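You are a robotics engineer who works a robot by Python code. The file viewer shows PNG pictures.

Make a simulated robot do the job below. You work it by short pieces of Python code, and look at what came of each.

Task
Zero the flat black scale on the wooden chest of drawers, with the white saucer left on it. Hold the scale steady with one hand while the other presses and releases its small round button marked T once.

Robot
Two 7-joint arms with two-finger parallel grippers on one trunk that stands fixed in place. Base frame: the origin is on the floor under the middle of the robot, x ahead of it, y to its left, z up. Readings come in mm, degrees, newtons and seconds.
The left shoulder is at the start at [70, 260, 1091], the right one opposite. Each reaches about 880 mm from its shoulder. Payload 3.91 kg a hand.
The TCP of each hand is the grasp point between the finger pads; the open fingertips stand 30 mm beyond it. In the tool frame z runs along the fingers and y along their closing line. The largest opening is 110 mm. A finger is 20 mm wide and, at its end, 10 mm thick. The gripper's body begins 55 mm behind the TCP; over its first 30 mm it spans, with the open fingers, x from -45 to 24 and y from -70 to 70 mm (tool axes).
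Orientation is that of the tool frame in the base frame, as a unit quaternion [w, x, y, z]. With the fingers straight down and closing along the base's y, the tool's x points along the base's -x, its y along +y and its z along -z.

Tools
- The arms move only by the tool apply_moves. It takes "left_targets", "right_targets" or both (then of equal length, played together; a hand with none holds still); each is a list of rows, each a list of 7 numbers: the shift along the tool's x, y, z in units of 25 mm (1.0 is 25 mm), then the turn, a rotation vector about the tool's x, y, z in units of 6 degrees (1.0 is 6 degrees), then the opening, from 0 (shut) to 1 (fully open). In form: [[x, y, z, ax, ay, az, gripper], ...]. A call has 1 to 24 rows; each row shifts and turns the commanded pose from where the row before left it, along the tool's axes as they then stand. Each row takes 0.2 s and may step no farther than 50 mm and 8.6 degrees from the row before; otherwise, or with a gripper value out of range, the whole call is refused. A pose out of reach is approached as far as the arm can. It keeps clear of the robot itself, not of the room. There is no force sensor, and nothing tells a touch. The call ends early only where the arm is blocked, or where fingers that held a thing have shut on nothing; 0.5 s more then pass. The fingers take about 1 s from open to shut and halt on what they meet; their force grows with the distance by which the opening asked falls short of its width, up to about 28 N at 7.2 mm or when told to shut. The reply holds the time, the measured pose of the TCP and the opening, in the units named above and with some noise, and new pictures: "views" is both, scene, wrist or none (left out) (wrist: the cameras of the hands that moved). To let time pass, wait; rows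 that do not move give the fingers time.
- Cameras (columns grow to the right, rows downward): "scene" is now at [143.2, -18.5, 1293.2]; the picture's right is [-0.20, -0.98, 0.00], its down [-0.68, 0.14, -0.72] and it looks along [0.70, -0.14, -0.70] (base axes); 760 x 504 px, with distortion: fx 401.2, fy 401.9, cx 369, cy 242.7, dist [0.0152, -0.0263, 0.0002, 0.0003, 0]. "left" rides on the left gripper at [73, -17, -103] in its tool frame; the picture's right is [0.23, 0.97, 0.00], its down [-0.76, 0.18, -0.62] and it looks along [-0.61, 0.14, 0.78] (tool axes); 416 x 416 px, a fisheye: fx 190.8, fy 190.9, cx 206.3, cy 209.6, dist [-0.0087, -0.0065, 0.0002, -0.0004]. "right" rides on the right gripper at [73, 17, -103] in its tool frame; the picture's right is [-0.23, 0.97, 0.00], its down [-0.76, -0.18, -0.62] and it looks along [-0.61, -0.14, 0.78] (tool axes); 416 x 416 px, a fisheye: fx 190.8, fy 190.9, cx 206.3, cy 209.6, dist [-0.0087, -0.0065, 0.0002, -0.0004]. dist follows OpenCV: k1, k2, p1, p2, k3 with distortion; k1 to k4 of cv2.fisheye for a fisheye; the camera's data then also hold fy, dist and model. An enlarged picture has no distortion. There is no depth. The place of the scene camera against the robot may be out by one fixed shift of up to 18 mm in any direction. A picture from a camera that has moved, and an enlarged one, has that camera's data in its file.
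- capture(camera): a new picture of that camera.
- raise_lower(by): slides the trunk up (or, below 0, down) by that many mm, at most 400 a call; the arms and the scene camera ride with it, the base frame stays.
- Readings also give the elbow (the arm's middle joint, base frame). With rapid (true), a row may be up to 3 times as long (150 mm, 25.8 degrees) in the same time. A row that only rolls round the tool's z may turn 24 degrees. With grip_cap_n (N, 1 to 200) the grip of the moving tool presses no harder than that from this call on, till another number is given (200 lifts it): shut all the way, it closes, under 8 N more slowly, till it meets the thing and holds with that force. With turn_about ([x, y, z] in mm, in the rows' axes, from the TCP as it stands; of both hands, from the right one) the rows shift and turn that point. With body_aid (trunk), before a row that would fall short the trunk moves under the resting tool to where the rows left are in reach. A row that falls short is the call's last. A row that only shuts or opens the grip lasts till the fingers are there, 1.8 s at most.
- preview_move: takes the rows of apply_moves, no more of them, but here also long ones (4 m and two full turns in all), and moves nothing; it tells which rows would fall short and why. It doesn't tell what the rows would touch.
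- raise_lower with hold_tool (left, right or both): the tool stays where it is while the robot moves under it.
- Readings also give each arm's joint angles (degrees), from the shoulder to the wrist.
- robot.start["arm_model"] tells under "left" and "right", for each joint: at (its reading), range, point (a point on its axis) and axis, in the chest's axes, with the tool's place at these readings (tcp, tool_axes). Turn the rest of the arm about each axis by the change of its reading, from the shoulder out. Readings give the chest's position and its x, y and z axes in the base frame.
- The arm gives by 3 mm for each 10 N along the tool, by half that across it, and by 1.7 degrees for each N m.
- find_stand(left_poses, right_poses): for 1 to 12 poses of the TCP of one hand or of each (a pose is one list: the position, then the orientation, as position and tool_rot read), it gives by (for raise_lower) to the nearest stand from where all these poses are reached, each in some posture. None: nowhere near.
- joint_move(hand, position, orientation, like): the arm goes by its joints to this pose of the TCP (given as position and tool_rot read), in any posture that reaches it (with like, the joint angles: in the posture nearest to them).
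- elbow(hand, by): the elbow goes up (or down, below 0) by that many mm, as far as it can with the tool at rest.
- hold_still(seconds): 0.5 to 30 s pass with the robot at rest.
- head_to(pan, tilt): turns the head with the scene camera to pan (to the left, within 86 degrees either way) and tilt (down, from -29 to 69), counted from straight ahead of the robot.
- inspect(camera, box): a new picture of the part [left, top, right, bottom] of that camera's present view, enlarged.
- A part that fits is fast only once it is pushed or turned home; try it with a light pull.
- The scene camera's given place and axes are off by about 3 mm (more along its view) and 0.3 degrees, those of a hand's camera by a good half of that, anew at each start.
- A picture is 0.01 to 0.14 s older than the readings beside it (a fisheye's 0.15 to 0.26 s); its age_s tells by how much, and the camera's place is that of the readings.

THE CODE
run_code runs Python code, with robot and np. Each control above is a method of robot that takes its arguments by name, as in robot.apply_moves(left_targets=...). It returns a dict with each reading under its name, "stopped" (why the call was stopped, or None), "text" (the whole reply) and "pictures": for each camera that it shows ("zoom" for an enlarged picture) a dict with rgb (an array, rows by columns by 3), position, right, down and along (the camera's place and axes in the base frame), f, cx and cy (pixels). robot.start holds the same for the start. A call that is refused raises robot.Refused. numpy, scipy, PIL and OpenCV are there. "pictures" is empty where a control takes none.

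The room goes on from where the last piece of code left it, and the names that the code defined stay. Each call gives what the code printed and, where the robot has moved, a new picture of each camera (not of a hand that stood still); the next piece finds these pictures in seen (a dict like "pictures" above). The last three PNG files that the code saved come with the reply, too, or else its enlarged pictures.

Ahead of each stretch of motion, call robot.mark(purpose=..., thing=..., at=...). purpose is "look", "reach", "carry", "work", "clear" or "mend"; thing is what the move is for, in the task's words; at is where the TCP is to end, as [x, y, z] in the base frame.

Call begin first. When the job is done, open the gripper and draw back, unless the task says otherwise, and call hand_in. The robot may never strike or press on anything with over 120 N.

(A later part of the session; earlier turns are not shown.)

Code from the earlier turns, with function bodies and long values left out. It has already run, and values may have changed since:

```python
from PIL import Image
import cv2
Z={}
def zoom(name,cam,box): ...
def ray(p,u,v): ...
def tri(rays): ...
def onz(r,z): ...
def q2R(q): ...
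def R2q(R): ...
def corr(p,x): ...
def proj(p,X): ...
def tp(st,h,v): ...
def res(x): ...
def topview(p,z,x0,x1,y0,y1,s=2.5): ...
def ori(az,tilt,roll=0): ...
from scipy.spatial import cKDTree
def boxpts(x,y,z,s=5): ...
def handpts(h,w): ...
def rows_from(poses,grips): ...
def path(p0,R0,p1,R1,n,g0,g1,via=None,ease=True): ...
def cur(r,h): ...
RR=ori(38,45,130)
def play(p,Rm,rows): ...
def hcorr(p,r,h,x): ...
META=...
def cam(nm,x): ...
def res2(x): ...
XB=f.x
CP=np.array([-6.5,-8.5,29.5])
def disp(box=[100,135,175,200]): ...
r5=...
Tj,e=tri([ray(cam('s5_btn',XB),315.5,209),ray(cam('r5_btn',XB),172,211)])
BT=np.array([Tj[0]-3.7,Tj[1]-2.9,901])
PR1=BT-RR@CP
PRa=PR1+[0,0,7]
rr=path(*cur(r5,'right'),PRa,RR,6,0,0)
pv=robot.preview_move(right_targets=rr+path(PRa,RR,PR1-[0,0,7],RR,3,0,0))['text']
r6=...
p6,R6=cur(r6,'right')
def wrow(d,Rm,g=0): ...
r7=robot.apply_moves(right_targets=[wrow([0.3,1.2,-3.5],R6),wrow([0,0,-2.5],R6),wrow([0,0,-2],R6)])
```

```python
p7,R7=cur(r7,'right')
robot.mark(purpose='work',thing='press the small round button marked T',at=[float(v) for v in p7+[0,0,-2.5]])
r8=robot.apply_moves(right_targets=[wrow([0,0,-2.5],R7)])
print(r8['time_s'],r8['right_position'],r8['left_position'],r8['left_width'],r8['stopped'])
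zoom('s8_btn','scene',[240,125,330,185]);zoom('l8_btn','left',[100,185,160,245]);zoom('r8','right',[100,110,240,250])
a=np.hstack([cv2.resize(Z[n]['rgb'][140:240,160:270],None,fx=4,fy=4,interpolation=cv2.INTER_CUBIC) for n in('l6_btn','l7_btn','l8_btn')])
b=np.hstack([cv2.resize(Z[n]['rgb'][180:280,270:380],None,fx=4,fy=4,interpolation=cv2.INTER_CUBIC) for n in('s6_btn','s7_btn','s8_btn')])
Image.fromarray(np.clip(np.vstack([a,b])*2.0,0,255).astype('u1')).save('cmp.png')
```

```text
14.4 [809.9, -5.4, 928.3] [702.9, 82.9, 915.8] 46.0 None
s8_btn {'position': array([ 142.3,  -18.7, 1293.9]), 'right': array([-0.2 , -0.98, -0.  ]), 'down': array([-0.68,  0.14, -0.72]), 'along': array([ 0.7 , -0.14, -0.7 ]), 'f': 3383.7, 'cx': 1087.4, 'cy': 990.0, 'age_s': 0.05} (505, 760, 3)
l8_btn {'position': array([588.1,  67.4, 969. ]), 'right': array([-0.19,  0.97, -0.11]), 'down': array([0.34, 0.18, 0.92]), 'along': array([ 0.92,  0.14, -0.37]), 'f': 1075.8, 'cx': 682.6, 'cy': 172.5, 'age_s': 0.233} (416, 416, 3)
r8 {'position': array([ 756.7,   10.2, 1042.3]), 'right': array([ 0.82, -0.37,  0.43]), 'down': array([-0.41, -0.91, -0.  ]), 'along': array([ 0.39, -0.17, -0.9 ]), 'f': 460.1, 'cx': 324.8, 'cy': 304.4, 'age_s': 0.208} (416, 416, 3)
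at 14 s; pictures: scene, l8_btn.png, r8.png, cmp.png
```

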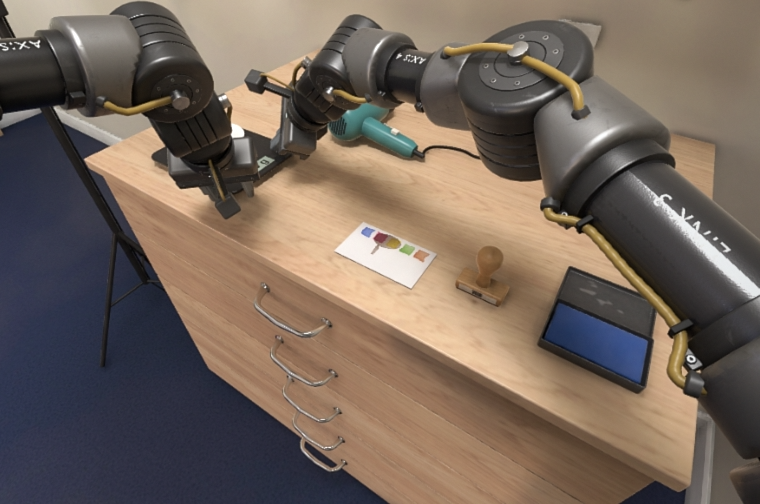

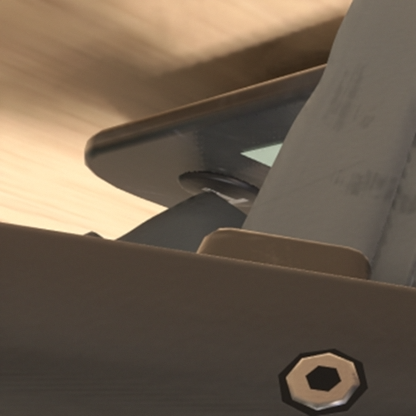

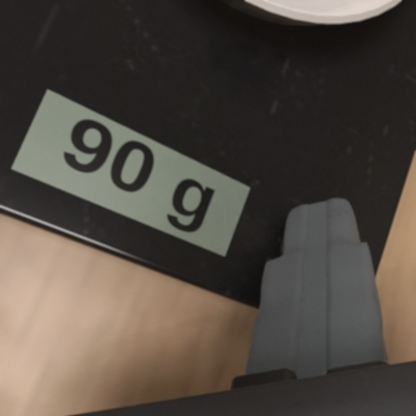

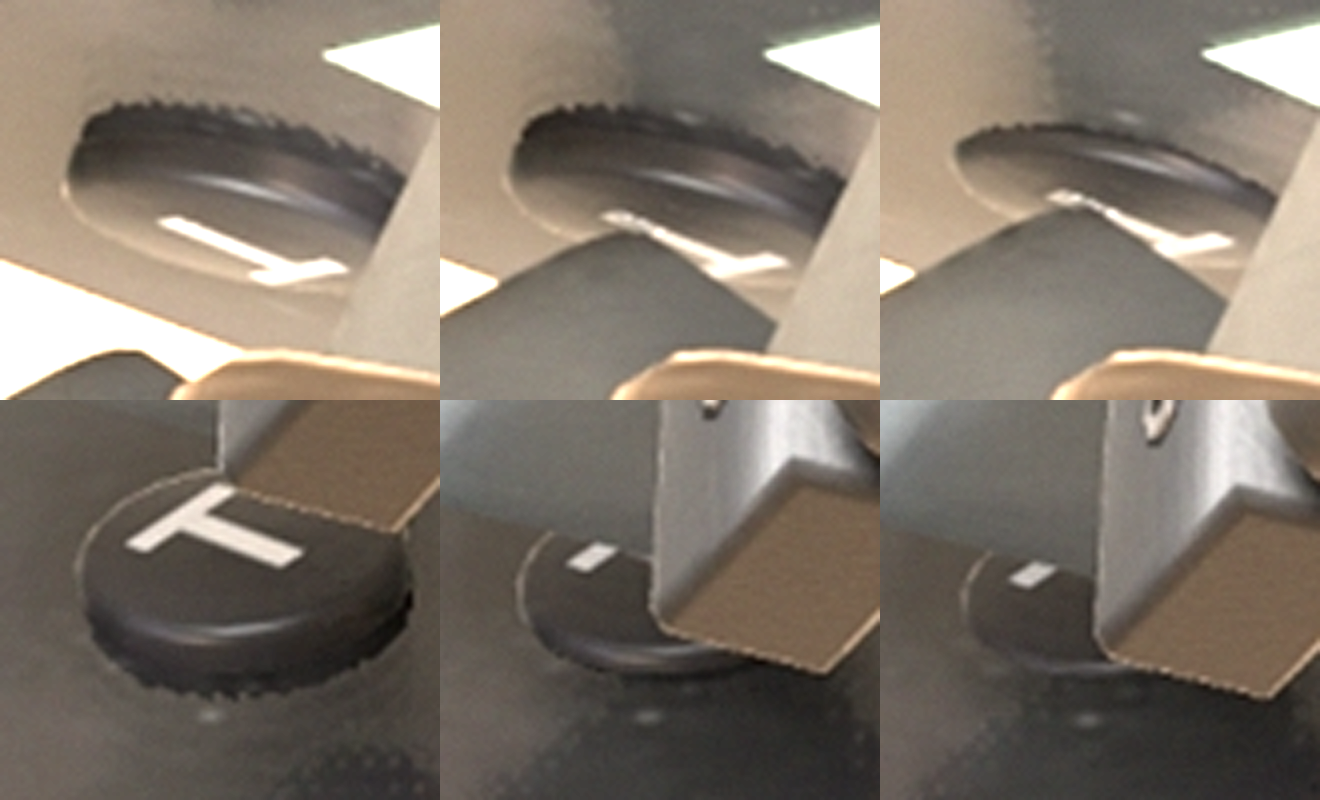

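```python
r9=robot.hold_still(seconds=0.5)
print(r9['time_s'],r9['right_position'],r9['left_position'],r9['left_width'],r9['stopped'])
zoom('s9_btn','scene',[240,125,330,185]);zoom('l9_btn','left',[100,185,160,245]);zoom('r9','right',[100,110,240,250])
a=np.hstack([cv2.resize(Z[n]['rgb'][140:240,160:270],None,fx=4,fy=4,interpolation=cv2.INTER_CUBIC) for n in('l6_btn','l8_btn','l9_btn')])
b=np.hstack([cv2.resize(Z[n]['rgb'][180:280,270:380],None,fx=4,fy=4,interpolation=cv2.INTER_CUBIC) for n in('s6_btn','s8_btn','s9_btn')])
Image.fromarray(np.clip(np.vstack([a,b])*2.0,0,255).astype('u1')).save('cmp.png')
```

```text
14.9 [809.9, -5.4, 928.3] [702.9, 82.9, 915.8] 46.0 None
s9_btn {'position': array([ 142.3,  -18.7, 1293.9]), 'right': array([-0.2 , -0.98, -0.  ]), 'down': array([-0.68,  0.14, -0.72]), 'along': array([ 0.7 , -0.14, -0.7 ]), 'f': 3383.7, 'cx': 1087.4, 'cy': 990.0, 'age_s': 0.026} (505, 760, 3)
l9_btn {'position': array([588.1,  67.4, 969. ]), 'right': array([-0.19,  0.97, -0.11]), 'down': array([0.34, 0.18, 0.92]), 'along': array([ 0.92,  0.14, -0.37]), 'f': 1075.8, 'cx': 682.6, 'cy': 172.5, 'age_s': 0.242} (416, 416, 3)
r9 {'position': array([ 756.6,   10.1, 1042.3]), 'right': array([ 0.82, -0.37,  0.43]), 'down': array([-0.41, -0.91, -0.  ]), 'along': array([ 0.39, -0.17, -0.9 ]), 'f': 460.1, 'cx': 324.8, 'cy': 304.4, 'age_s': 0.183} (416, 416, 3)
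at 15 s; pictures: scene, l9_btn.png, r9.png, cmp.png
```

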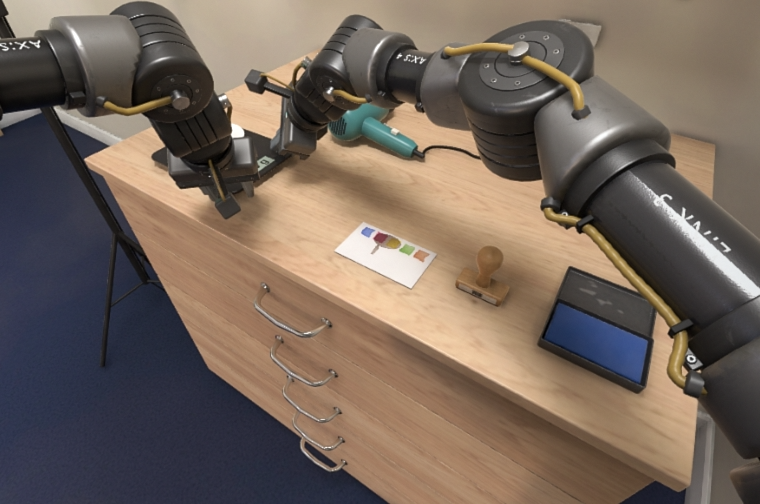

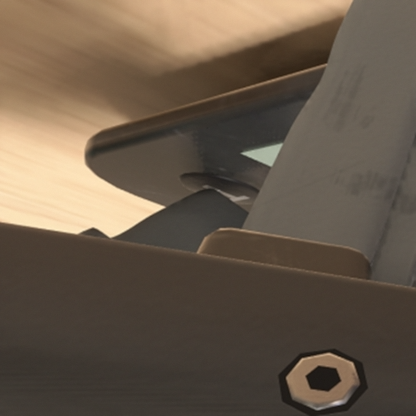

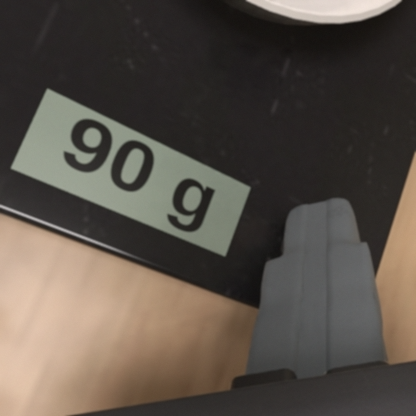

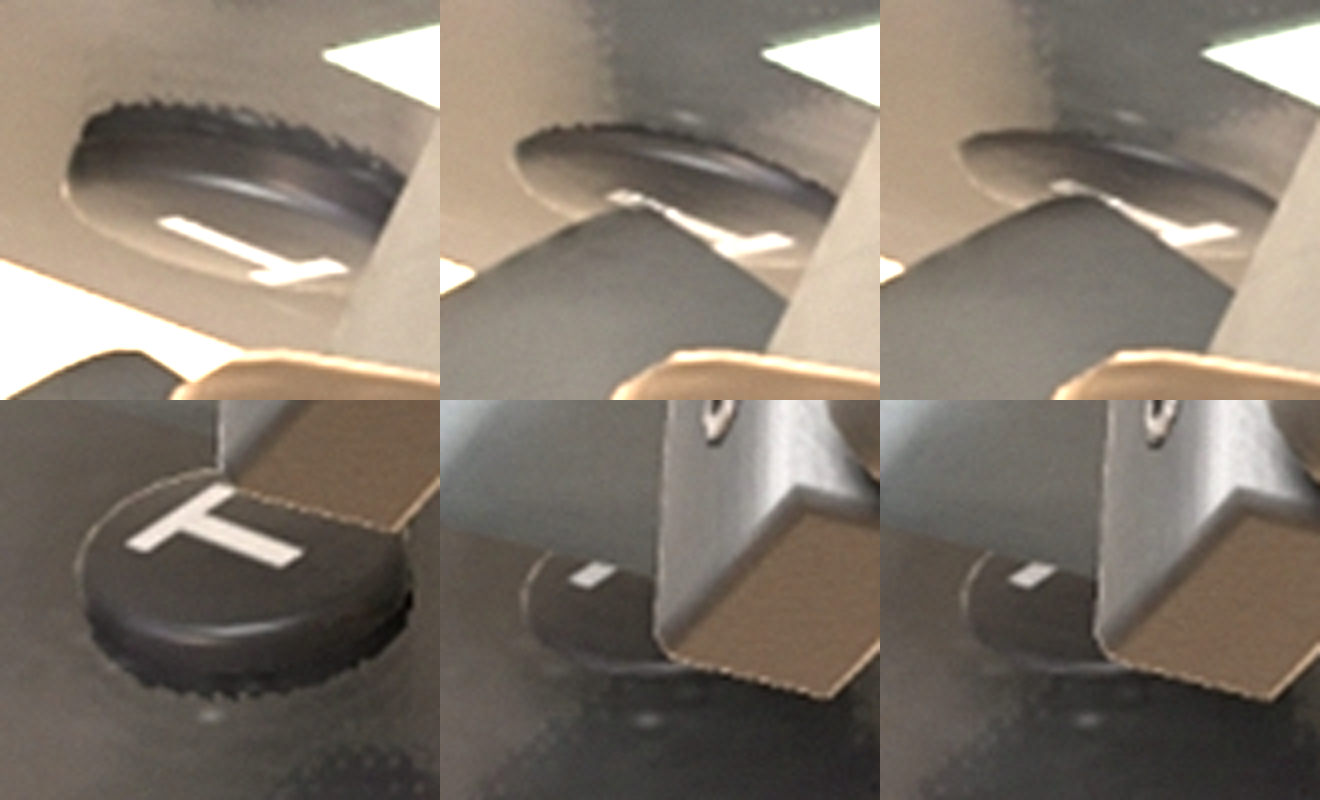

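```python
p9,R9=cur(r9,'right')
PRu=p9+[-25,-25,70]
robot.mark(purpose='work',thing='release the small round button marked T',at=[float(v) for v in PRu])
r10=robot.apply_moves(right_targets=path(p9,R9,PRu,R9,7,0,0,via=p9+[0,0,45]))
print(r10['time_s'],r10['right_position'],r10['left_position'],r10['left_width'],r10['stopped'])
zoom('r10','right',[90,100,230,240]);zoom('s10_btn','scene',[240,125,330,185])
```

```text
16.8 [784.7, -30.4, 996.6] [703.1, 83.0, 915.9] 46.0 None
r10 {'position': array([ 732.7,  -13.4, 1111.9]), 'right': array([ 0.83, -0.37,  0.43]), 'down': array([-0.41, -0.91,  0.  ]), 'along': array([ 0.39, -0.17, -0.9 ]), 'f': 432.2, 'cx': 354.7, 'cy': 334.8, 'age_s': 0.187} (416, 416, 3)
s10_btn {'position': array([ 142.9,  -18.7, 1293.8]), 'right': array([-0.2 , -0.98, -0.  ]), 'down': array([-0.68,  0.14, -0.72]), 'along': array([ 0.7 , -0.14, -0.7 ]), 'f': 3383.7, 'cx': 1087.4, 'cy': 990.0, 'age_s': 0.029} (505, 760, 3)
at 17 s; pictures: scene, right, r10.png, s10_btn.png
```

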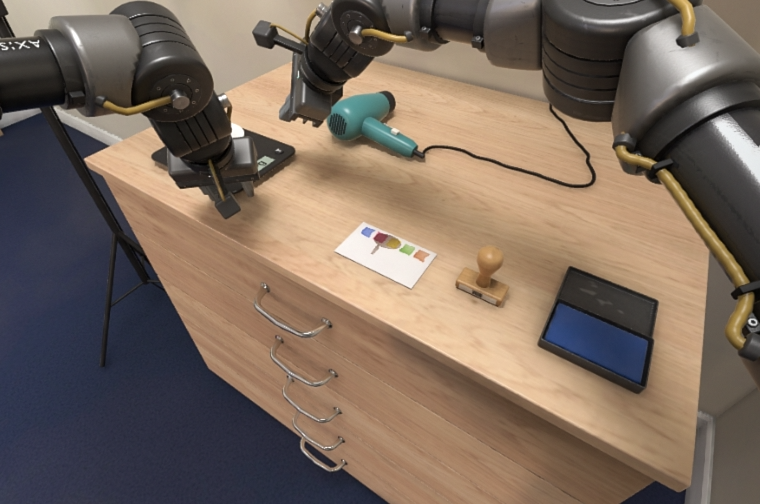

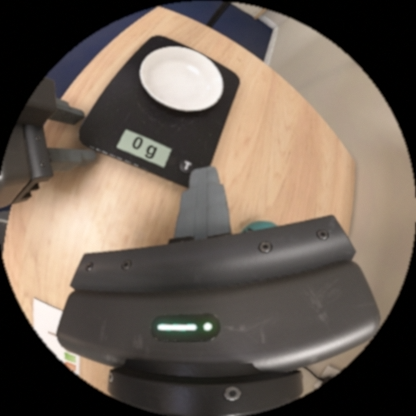

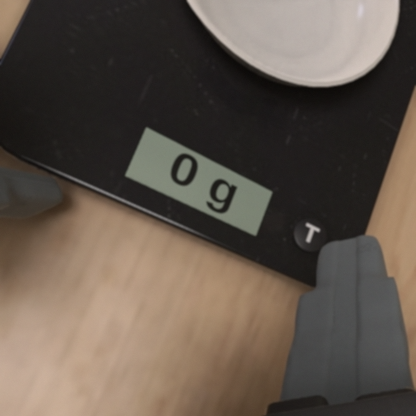

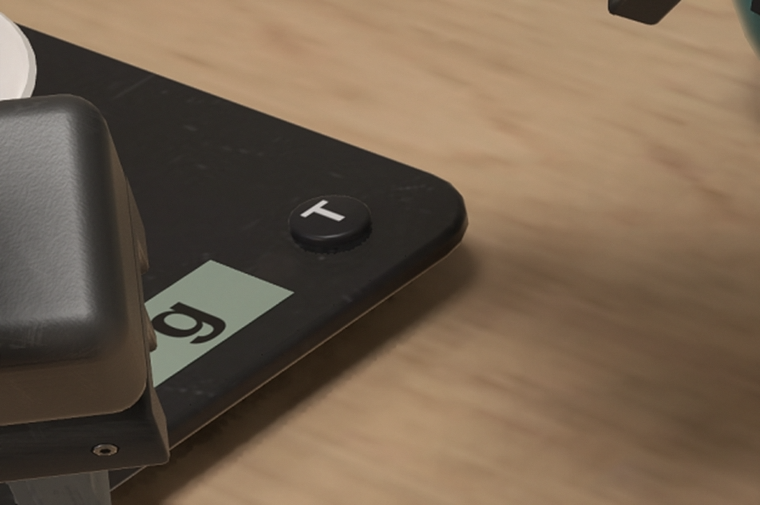

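```python
pl,Rl_=cur(r10,'left');pr,Rr_=cur(r10,'right')
PLe=pl+[-100,70,110];PRe=pr+[-70,-70,60]
lr=[[0,0,0,0,0,0,60/110]]*2+path(pl,Rl_,PLe,Rl_,10,60/110,1,via=pl+[-55,0,50])
rr=[[0,0,0,0,0,0,0]]*2+path(pr,Rr_,PRe,Rr_,10,0,1)
ds=[cKDTree(handpts('left',g*110)@A.T+p).query(handpts('right',h*110)@B.T+q)[0].min() for (p,A,g),(q,B,h) in zip(play(pl,Rl_,lr),play(pr,Rr_,rr))]
pv=robot.preview_move(left_targets=lr,right_targets=rr)['text'];print(min(ds),pv)
if min(ds)>20 and 'every row' in pv:
    robot.mark(purpose='clear',thing='the flat black scale',at=[float(v) for v in PLe])
    r11=robot.apply_moves(left_targets=lr,right_targets=rr);print(r11['text'])
    zoom('s11','scene',[140,100,310,213]);zoom('r11','right',[90,70,230,210])
```

```text
39.97005049459106 every row is in reach
time_s: 19.9
left_position: [604.0, 153.2, 1026.5]
left_tool_rot: [0.262, 0.001, 0.965, 0.002]
left_width: 109.7
left_joint angles: [124.3, 20.7, -109.2, 102.6, -71.9, -0.4, 171.0]
left_elbow: [373.9, 367.6, 1287.2]
right_position: [715.0, -101.1, 1055.8]
right_tool_rot: [0.041, 0.666, 0.639, 0.382]
right_width: 110.0
right_joint angles: [117.4, 22.8, -110.9, 81.5, -41.7, 6.6, -109.4]
right_elbow: [394.5, -380.8, 1245.9]
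left joints allow a turn about the tool's z of: [350.0, 0.0]
right joints allow a turn about the tool's z of: [300.0, -80.0]
trunk travel left (down, up): [-601.0, 339.0]
chest position: [-0.0, 1.3, 1092.2]
chest axes: [[1.0, 0.0, -0.0005], [0.0, 1.0, -0.0002], [0.0005, 0.0002, 1.0]]
head pan, tilt: [-11.4, 44.3]
s11 {'position': array([ 143.6,  -18.5, 1293.6]), 'right': array([-0.2 , -0.98,  0.  ]), 'down': array([-0.68,  0.14, -0.72]), 'along': array([ 0.7 , -0.14, -0.7 ]), 'f': 1795.1, 'cx': 1023.7, 'cy': 636.8, 'age_s': 0.024} (505, 760, 3)
r11 {'position': array([ 663.5,  -84.2, 1169.7]), 'right': array([ 0.82, -0.38,  0.43]), 'down': array([-0.41, -0.91, -0.  ]), 'along': array([ 0.39, -0.17, -0.9 ]), 'f': 373.9, 'cx': 351.8, 'cy': 414.9, 'age_s': 0.182} (416, 416, 3)
at 20 s; pictures: scene, right, left, s11.png, r11.png
```

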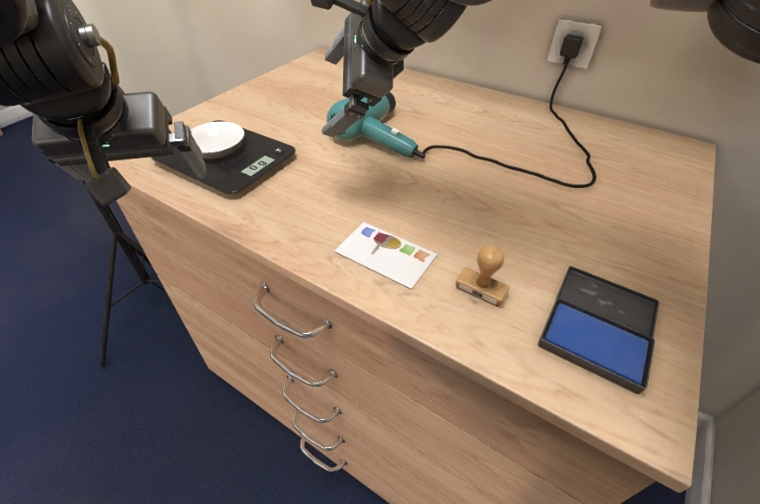

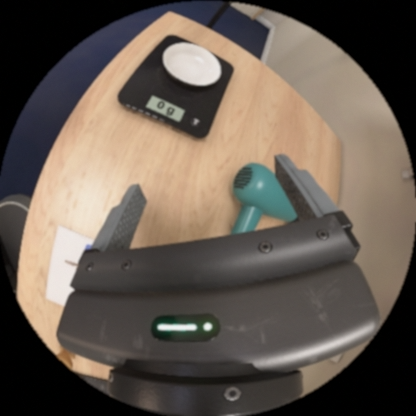

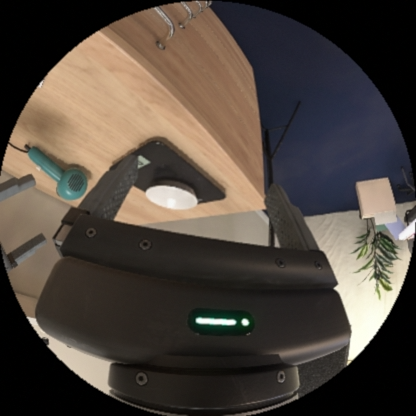

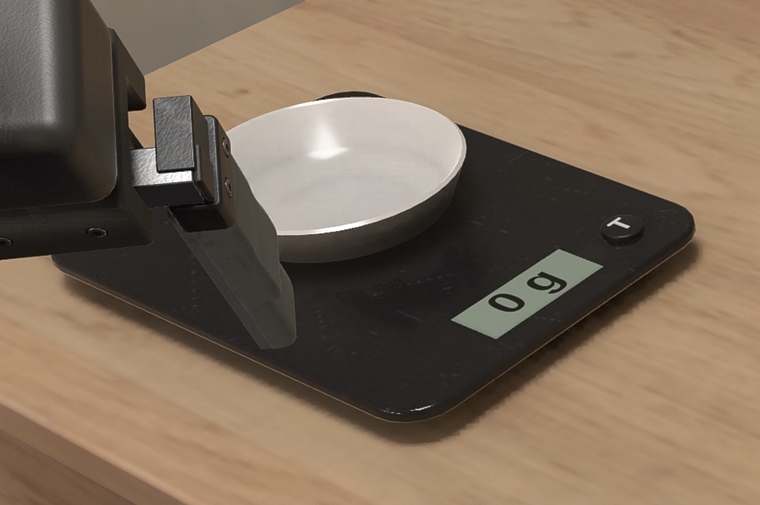

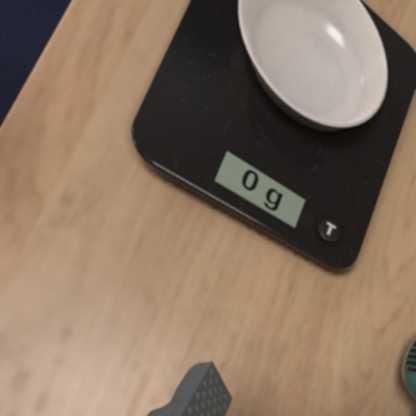

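Request:
hand_in()

```text
Handed in.
```

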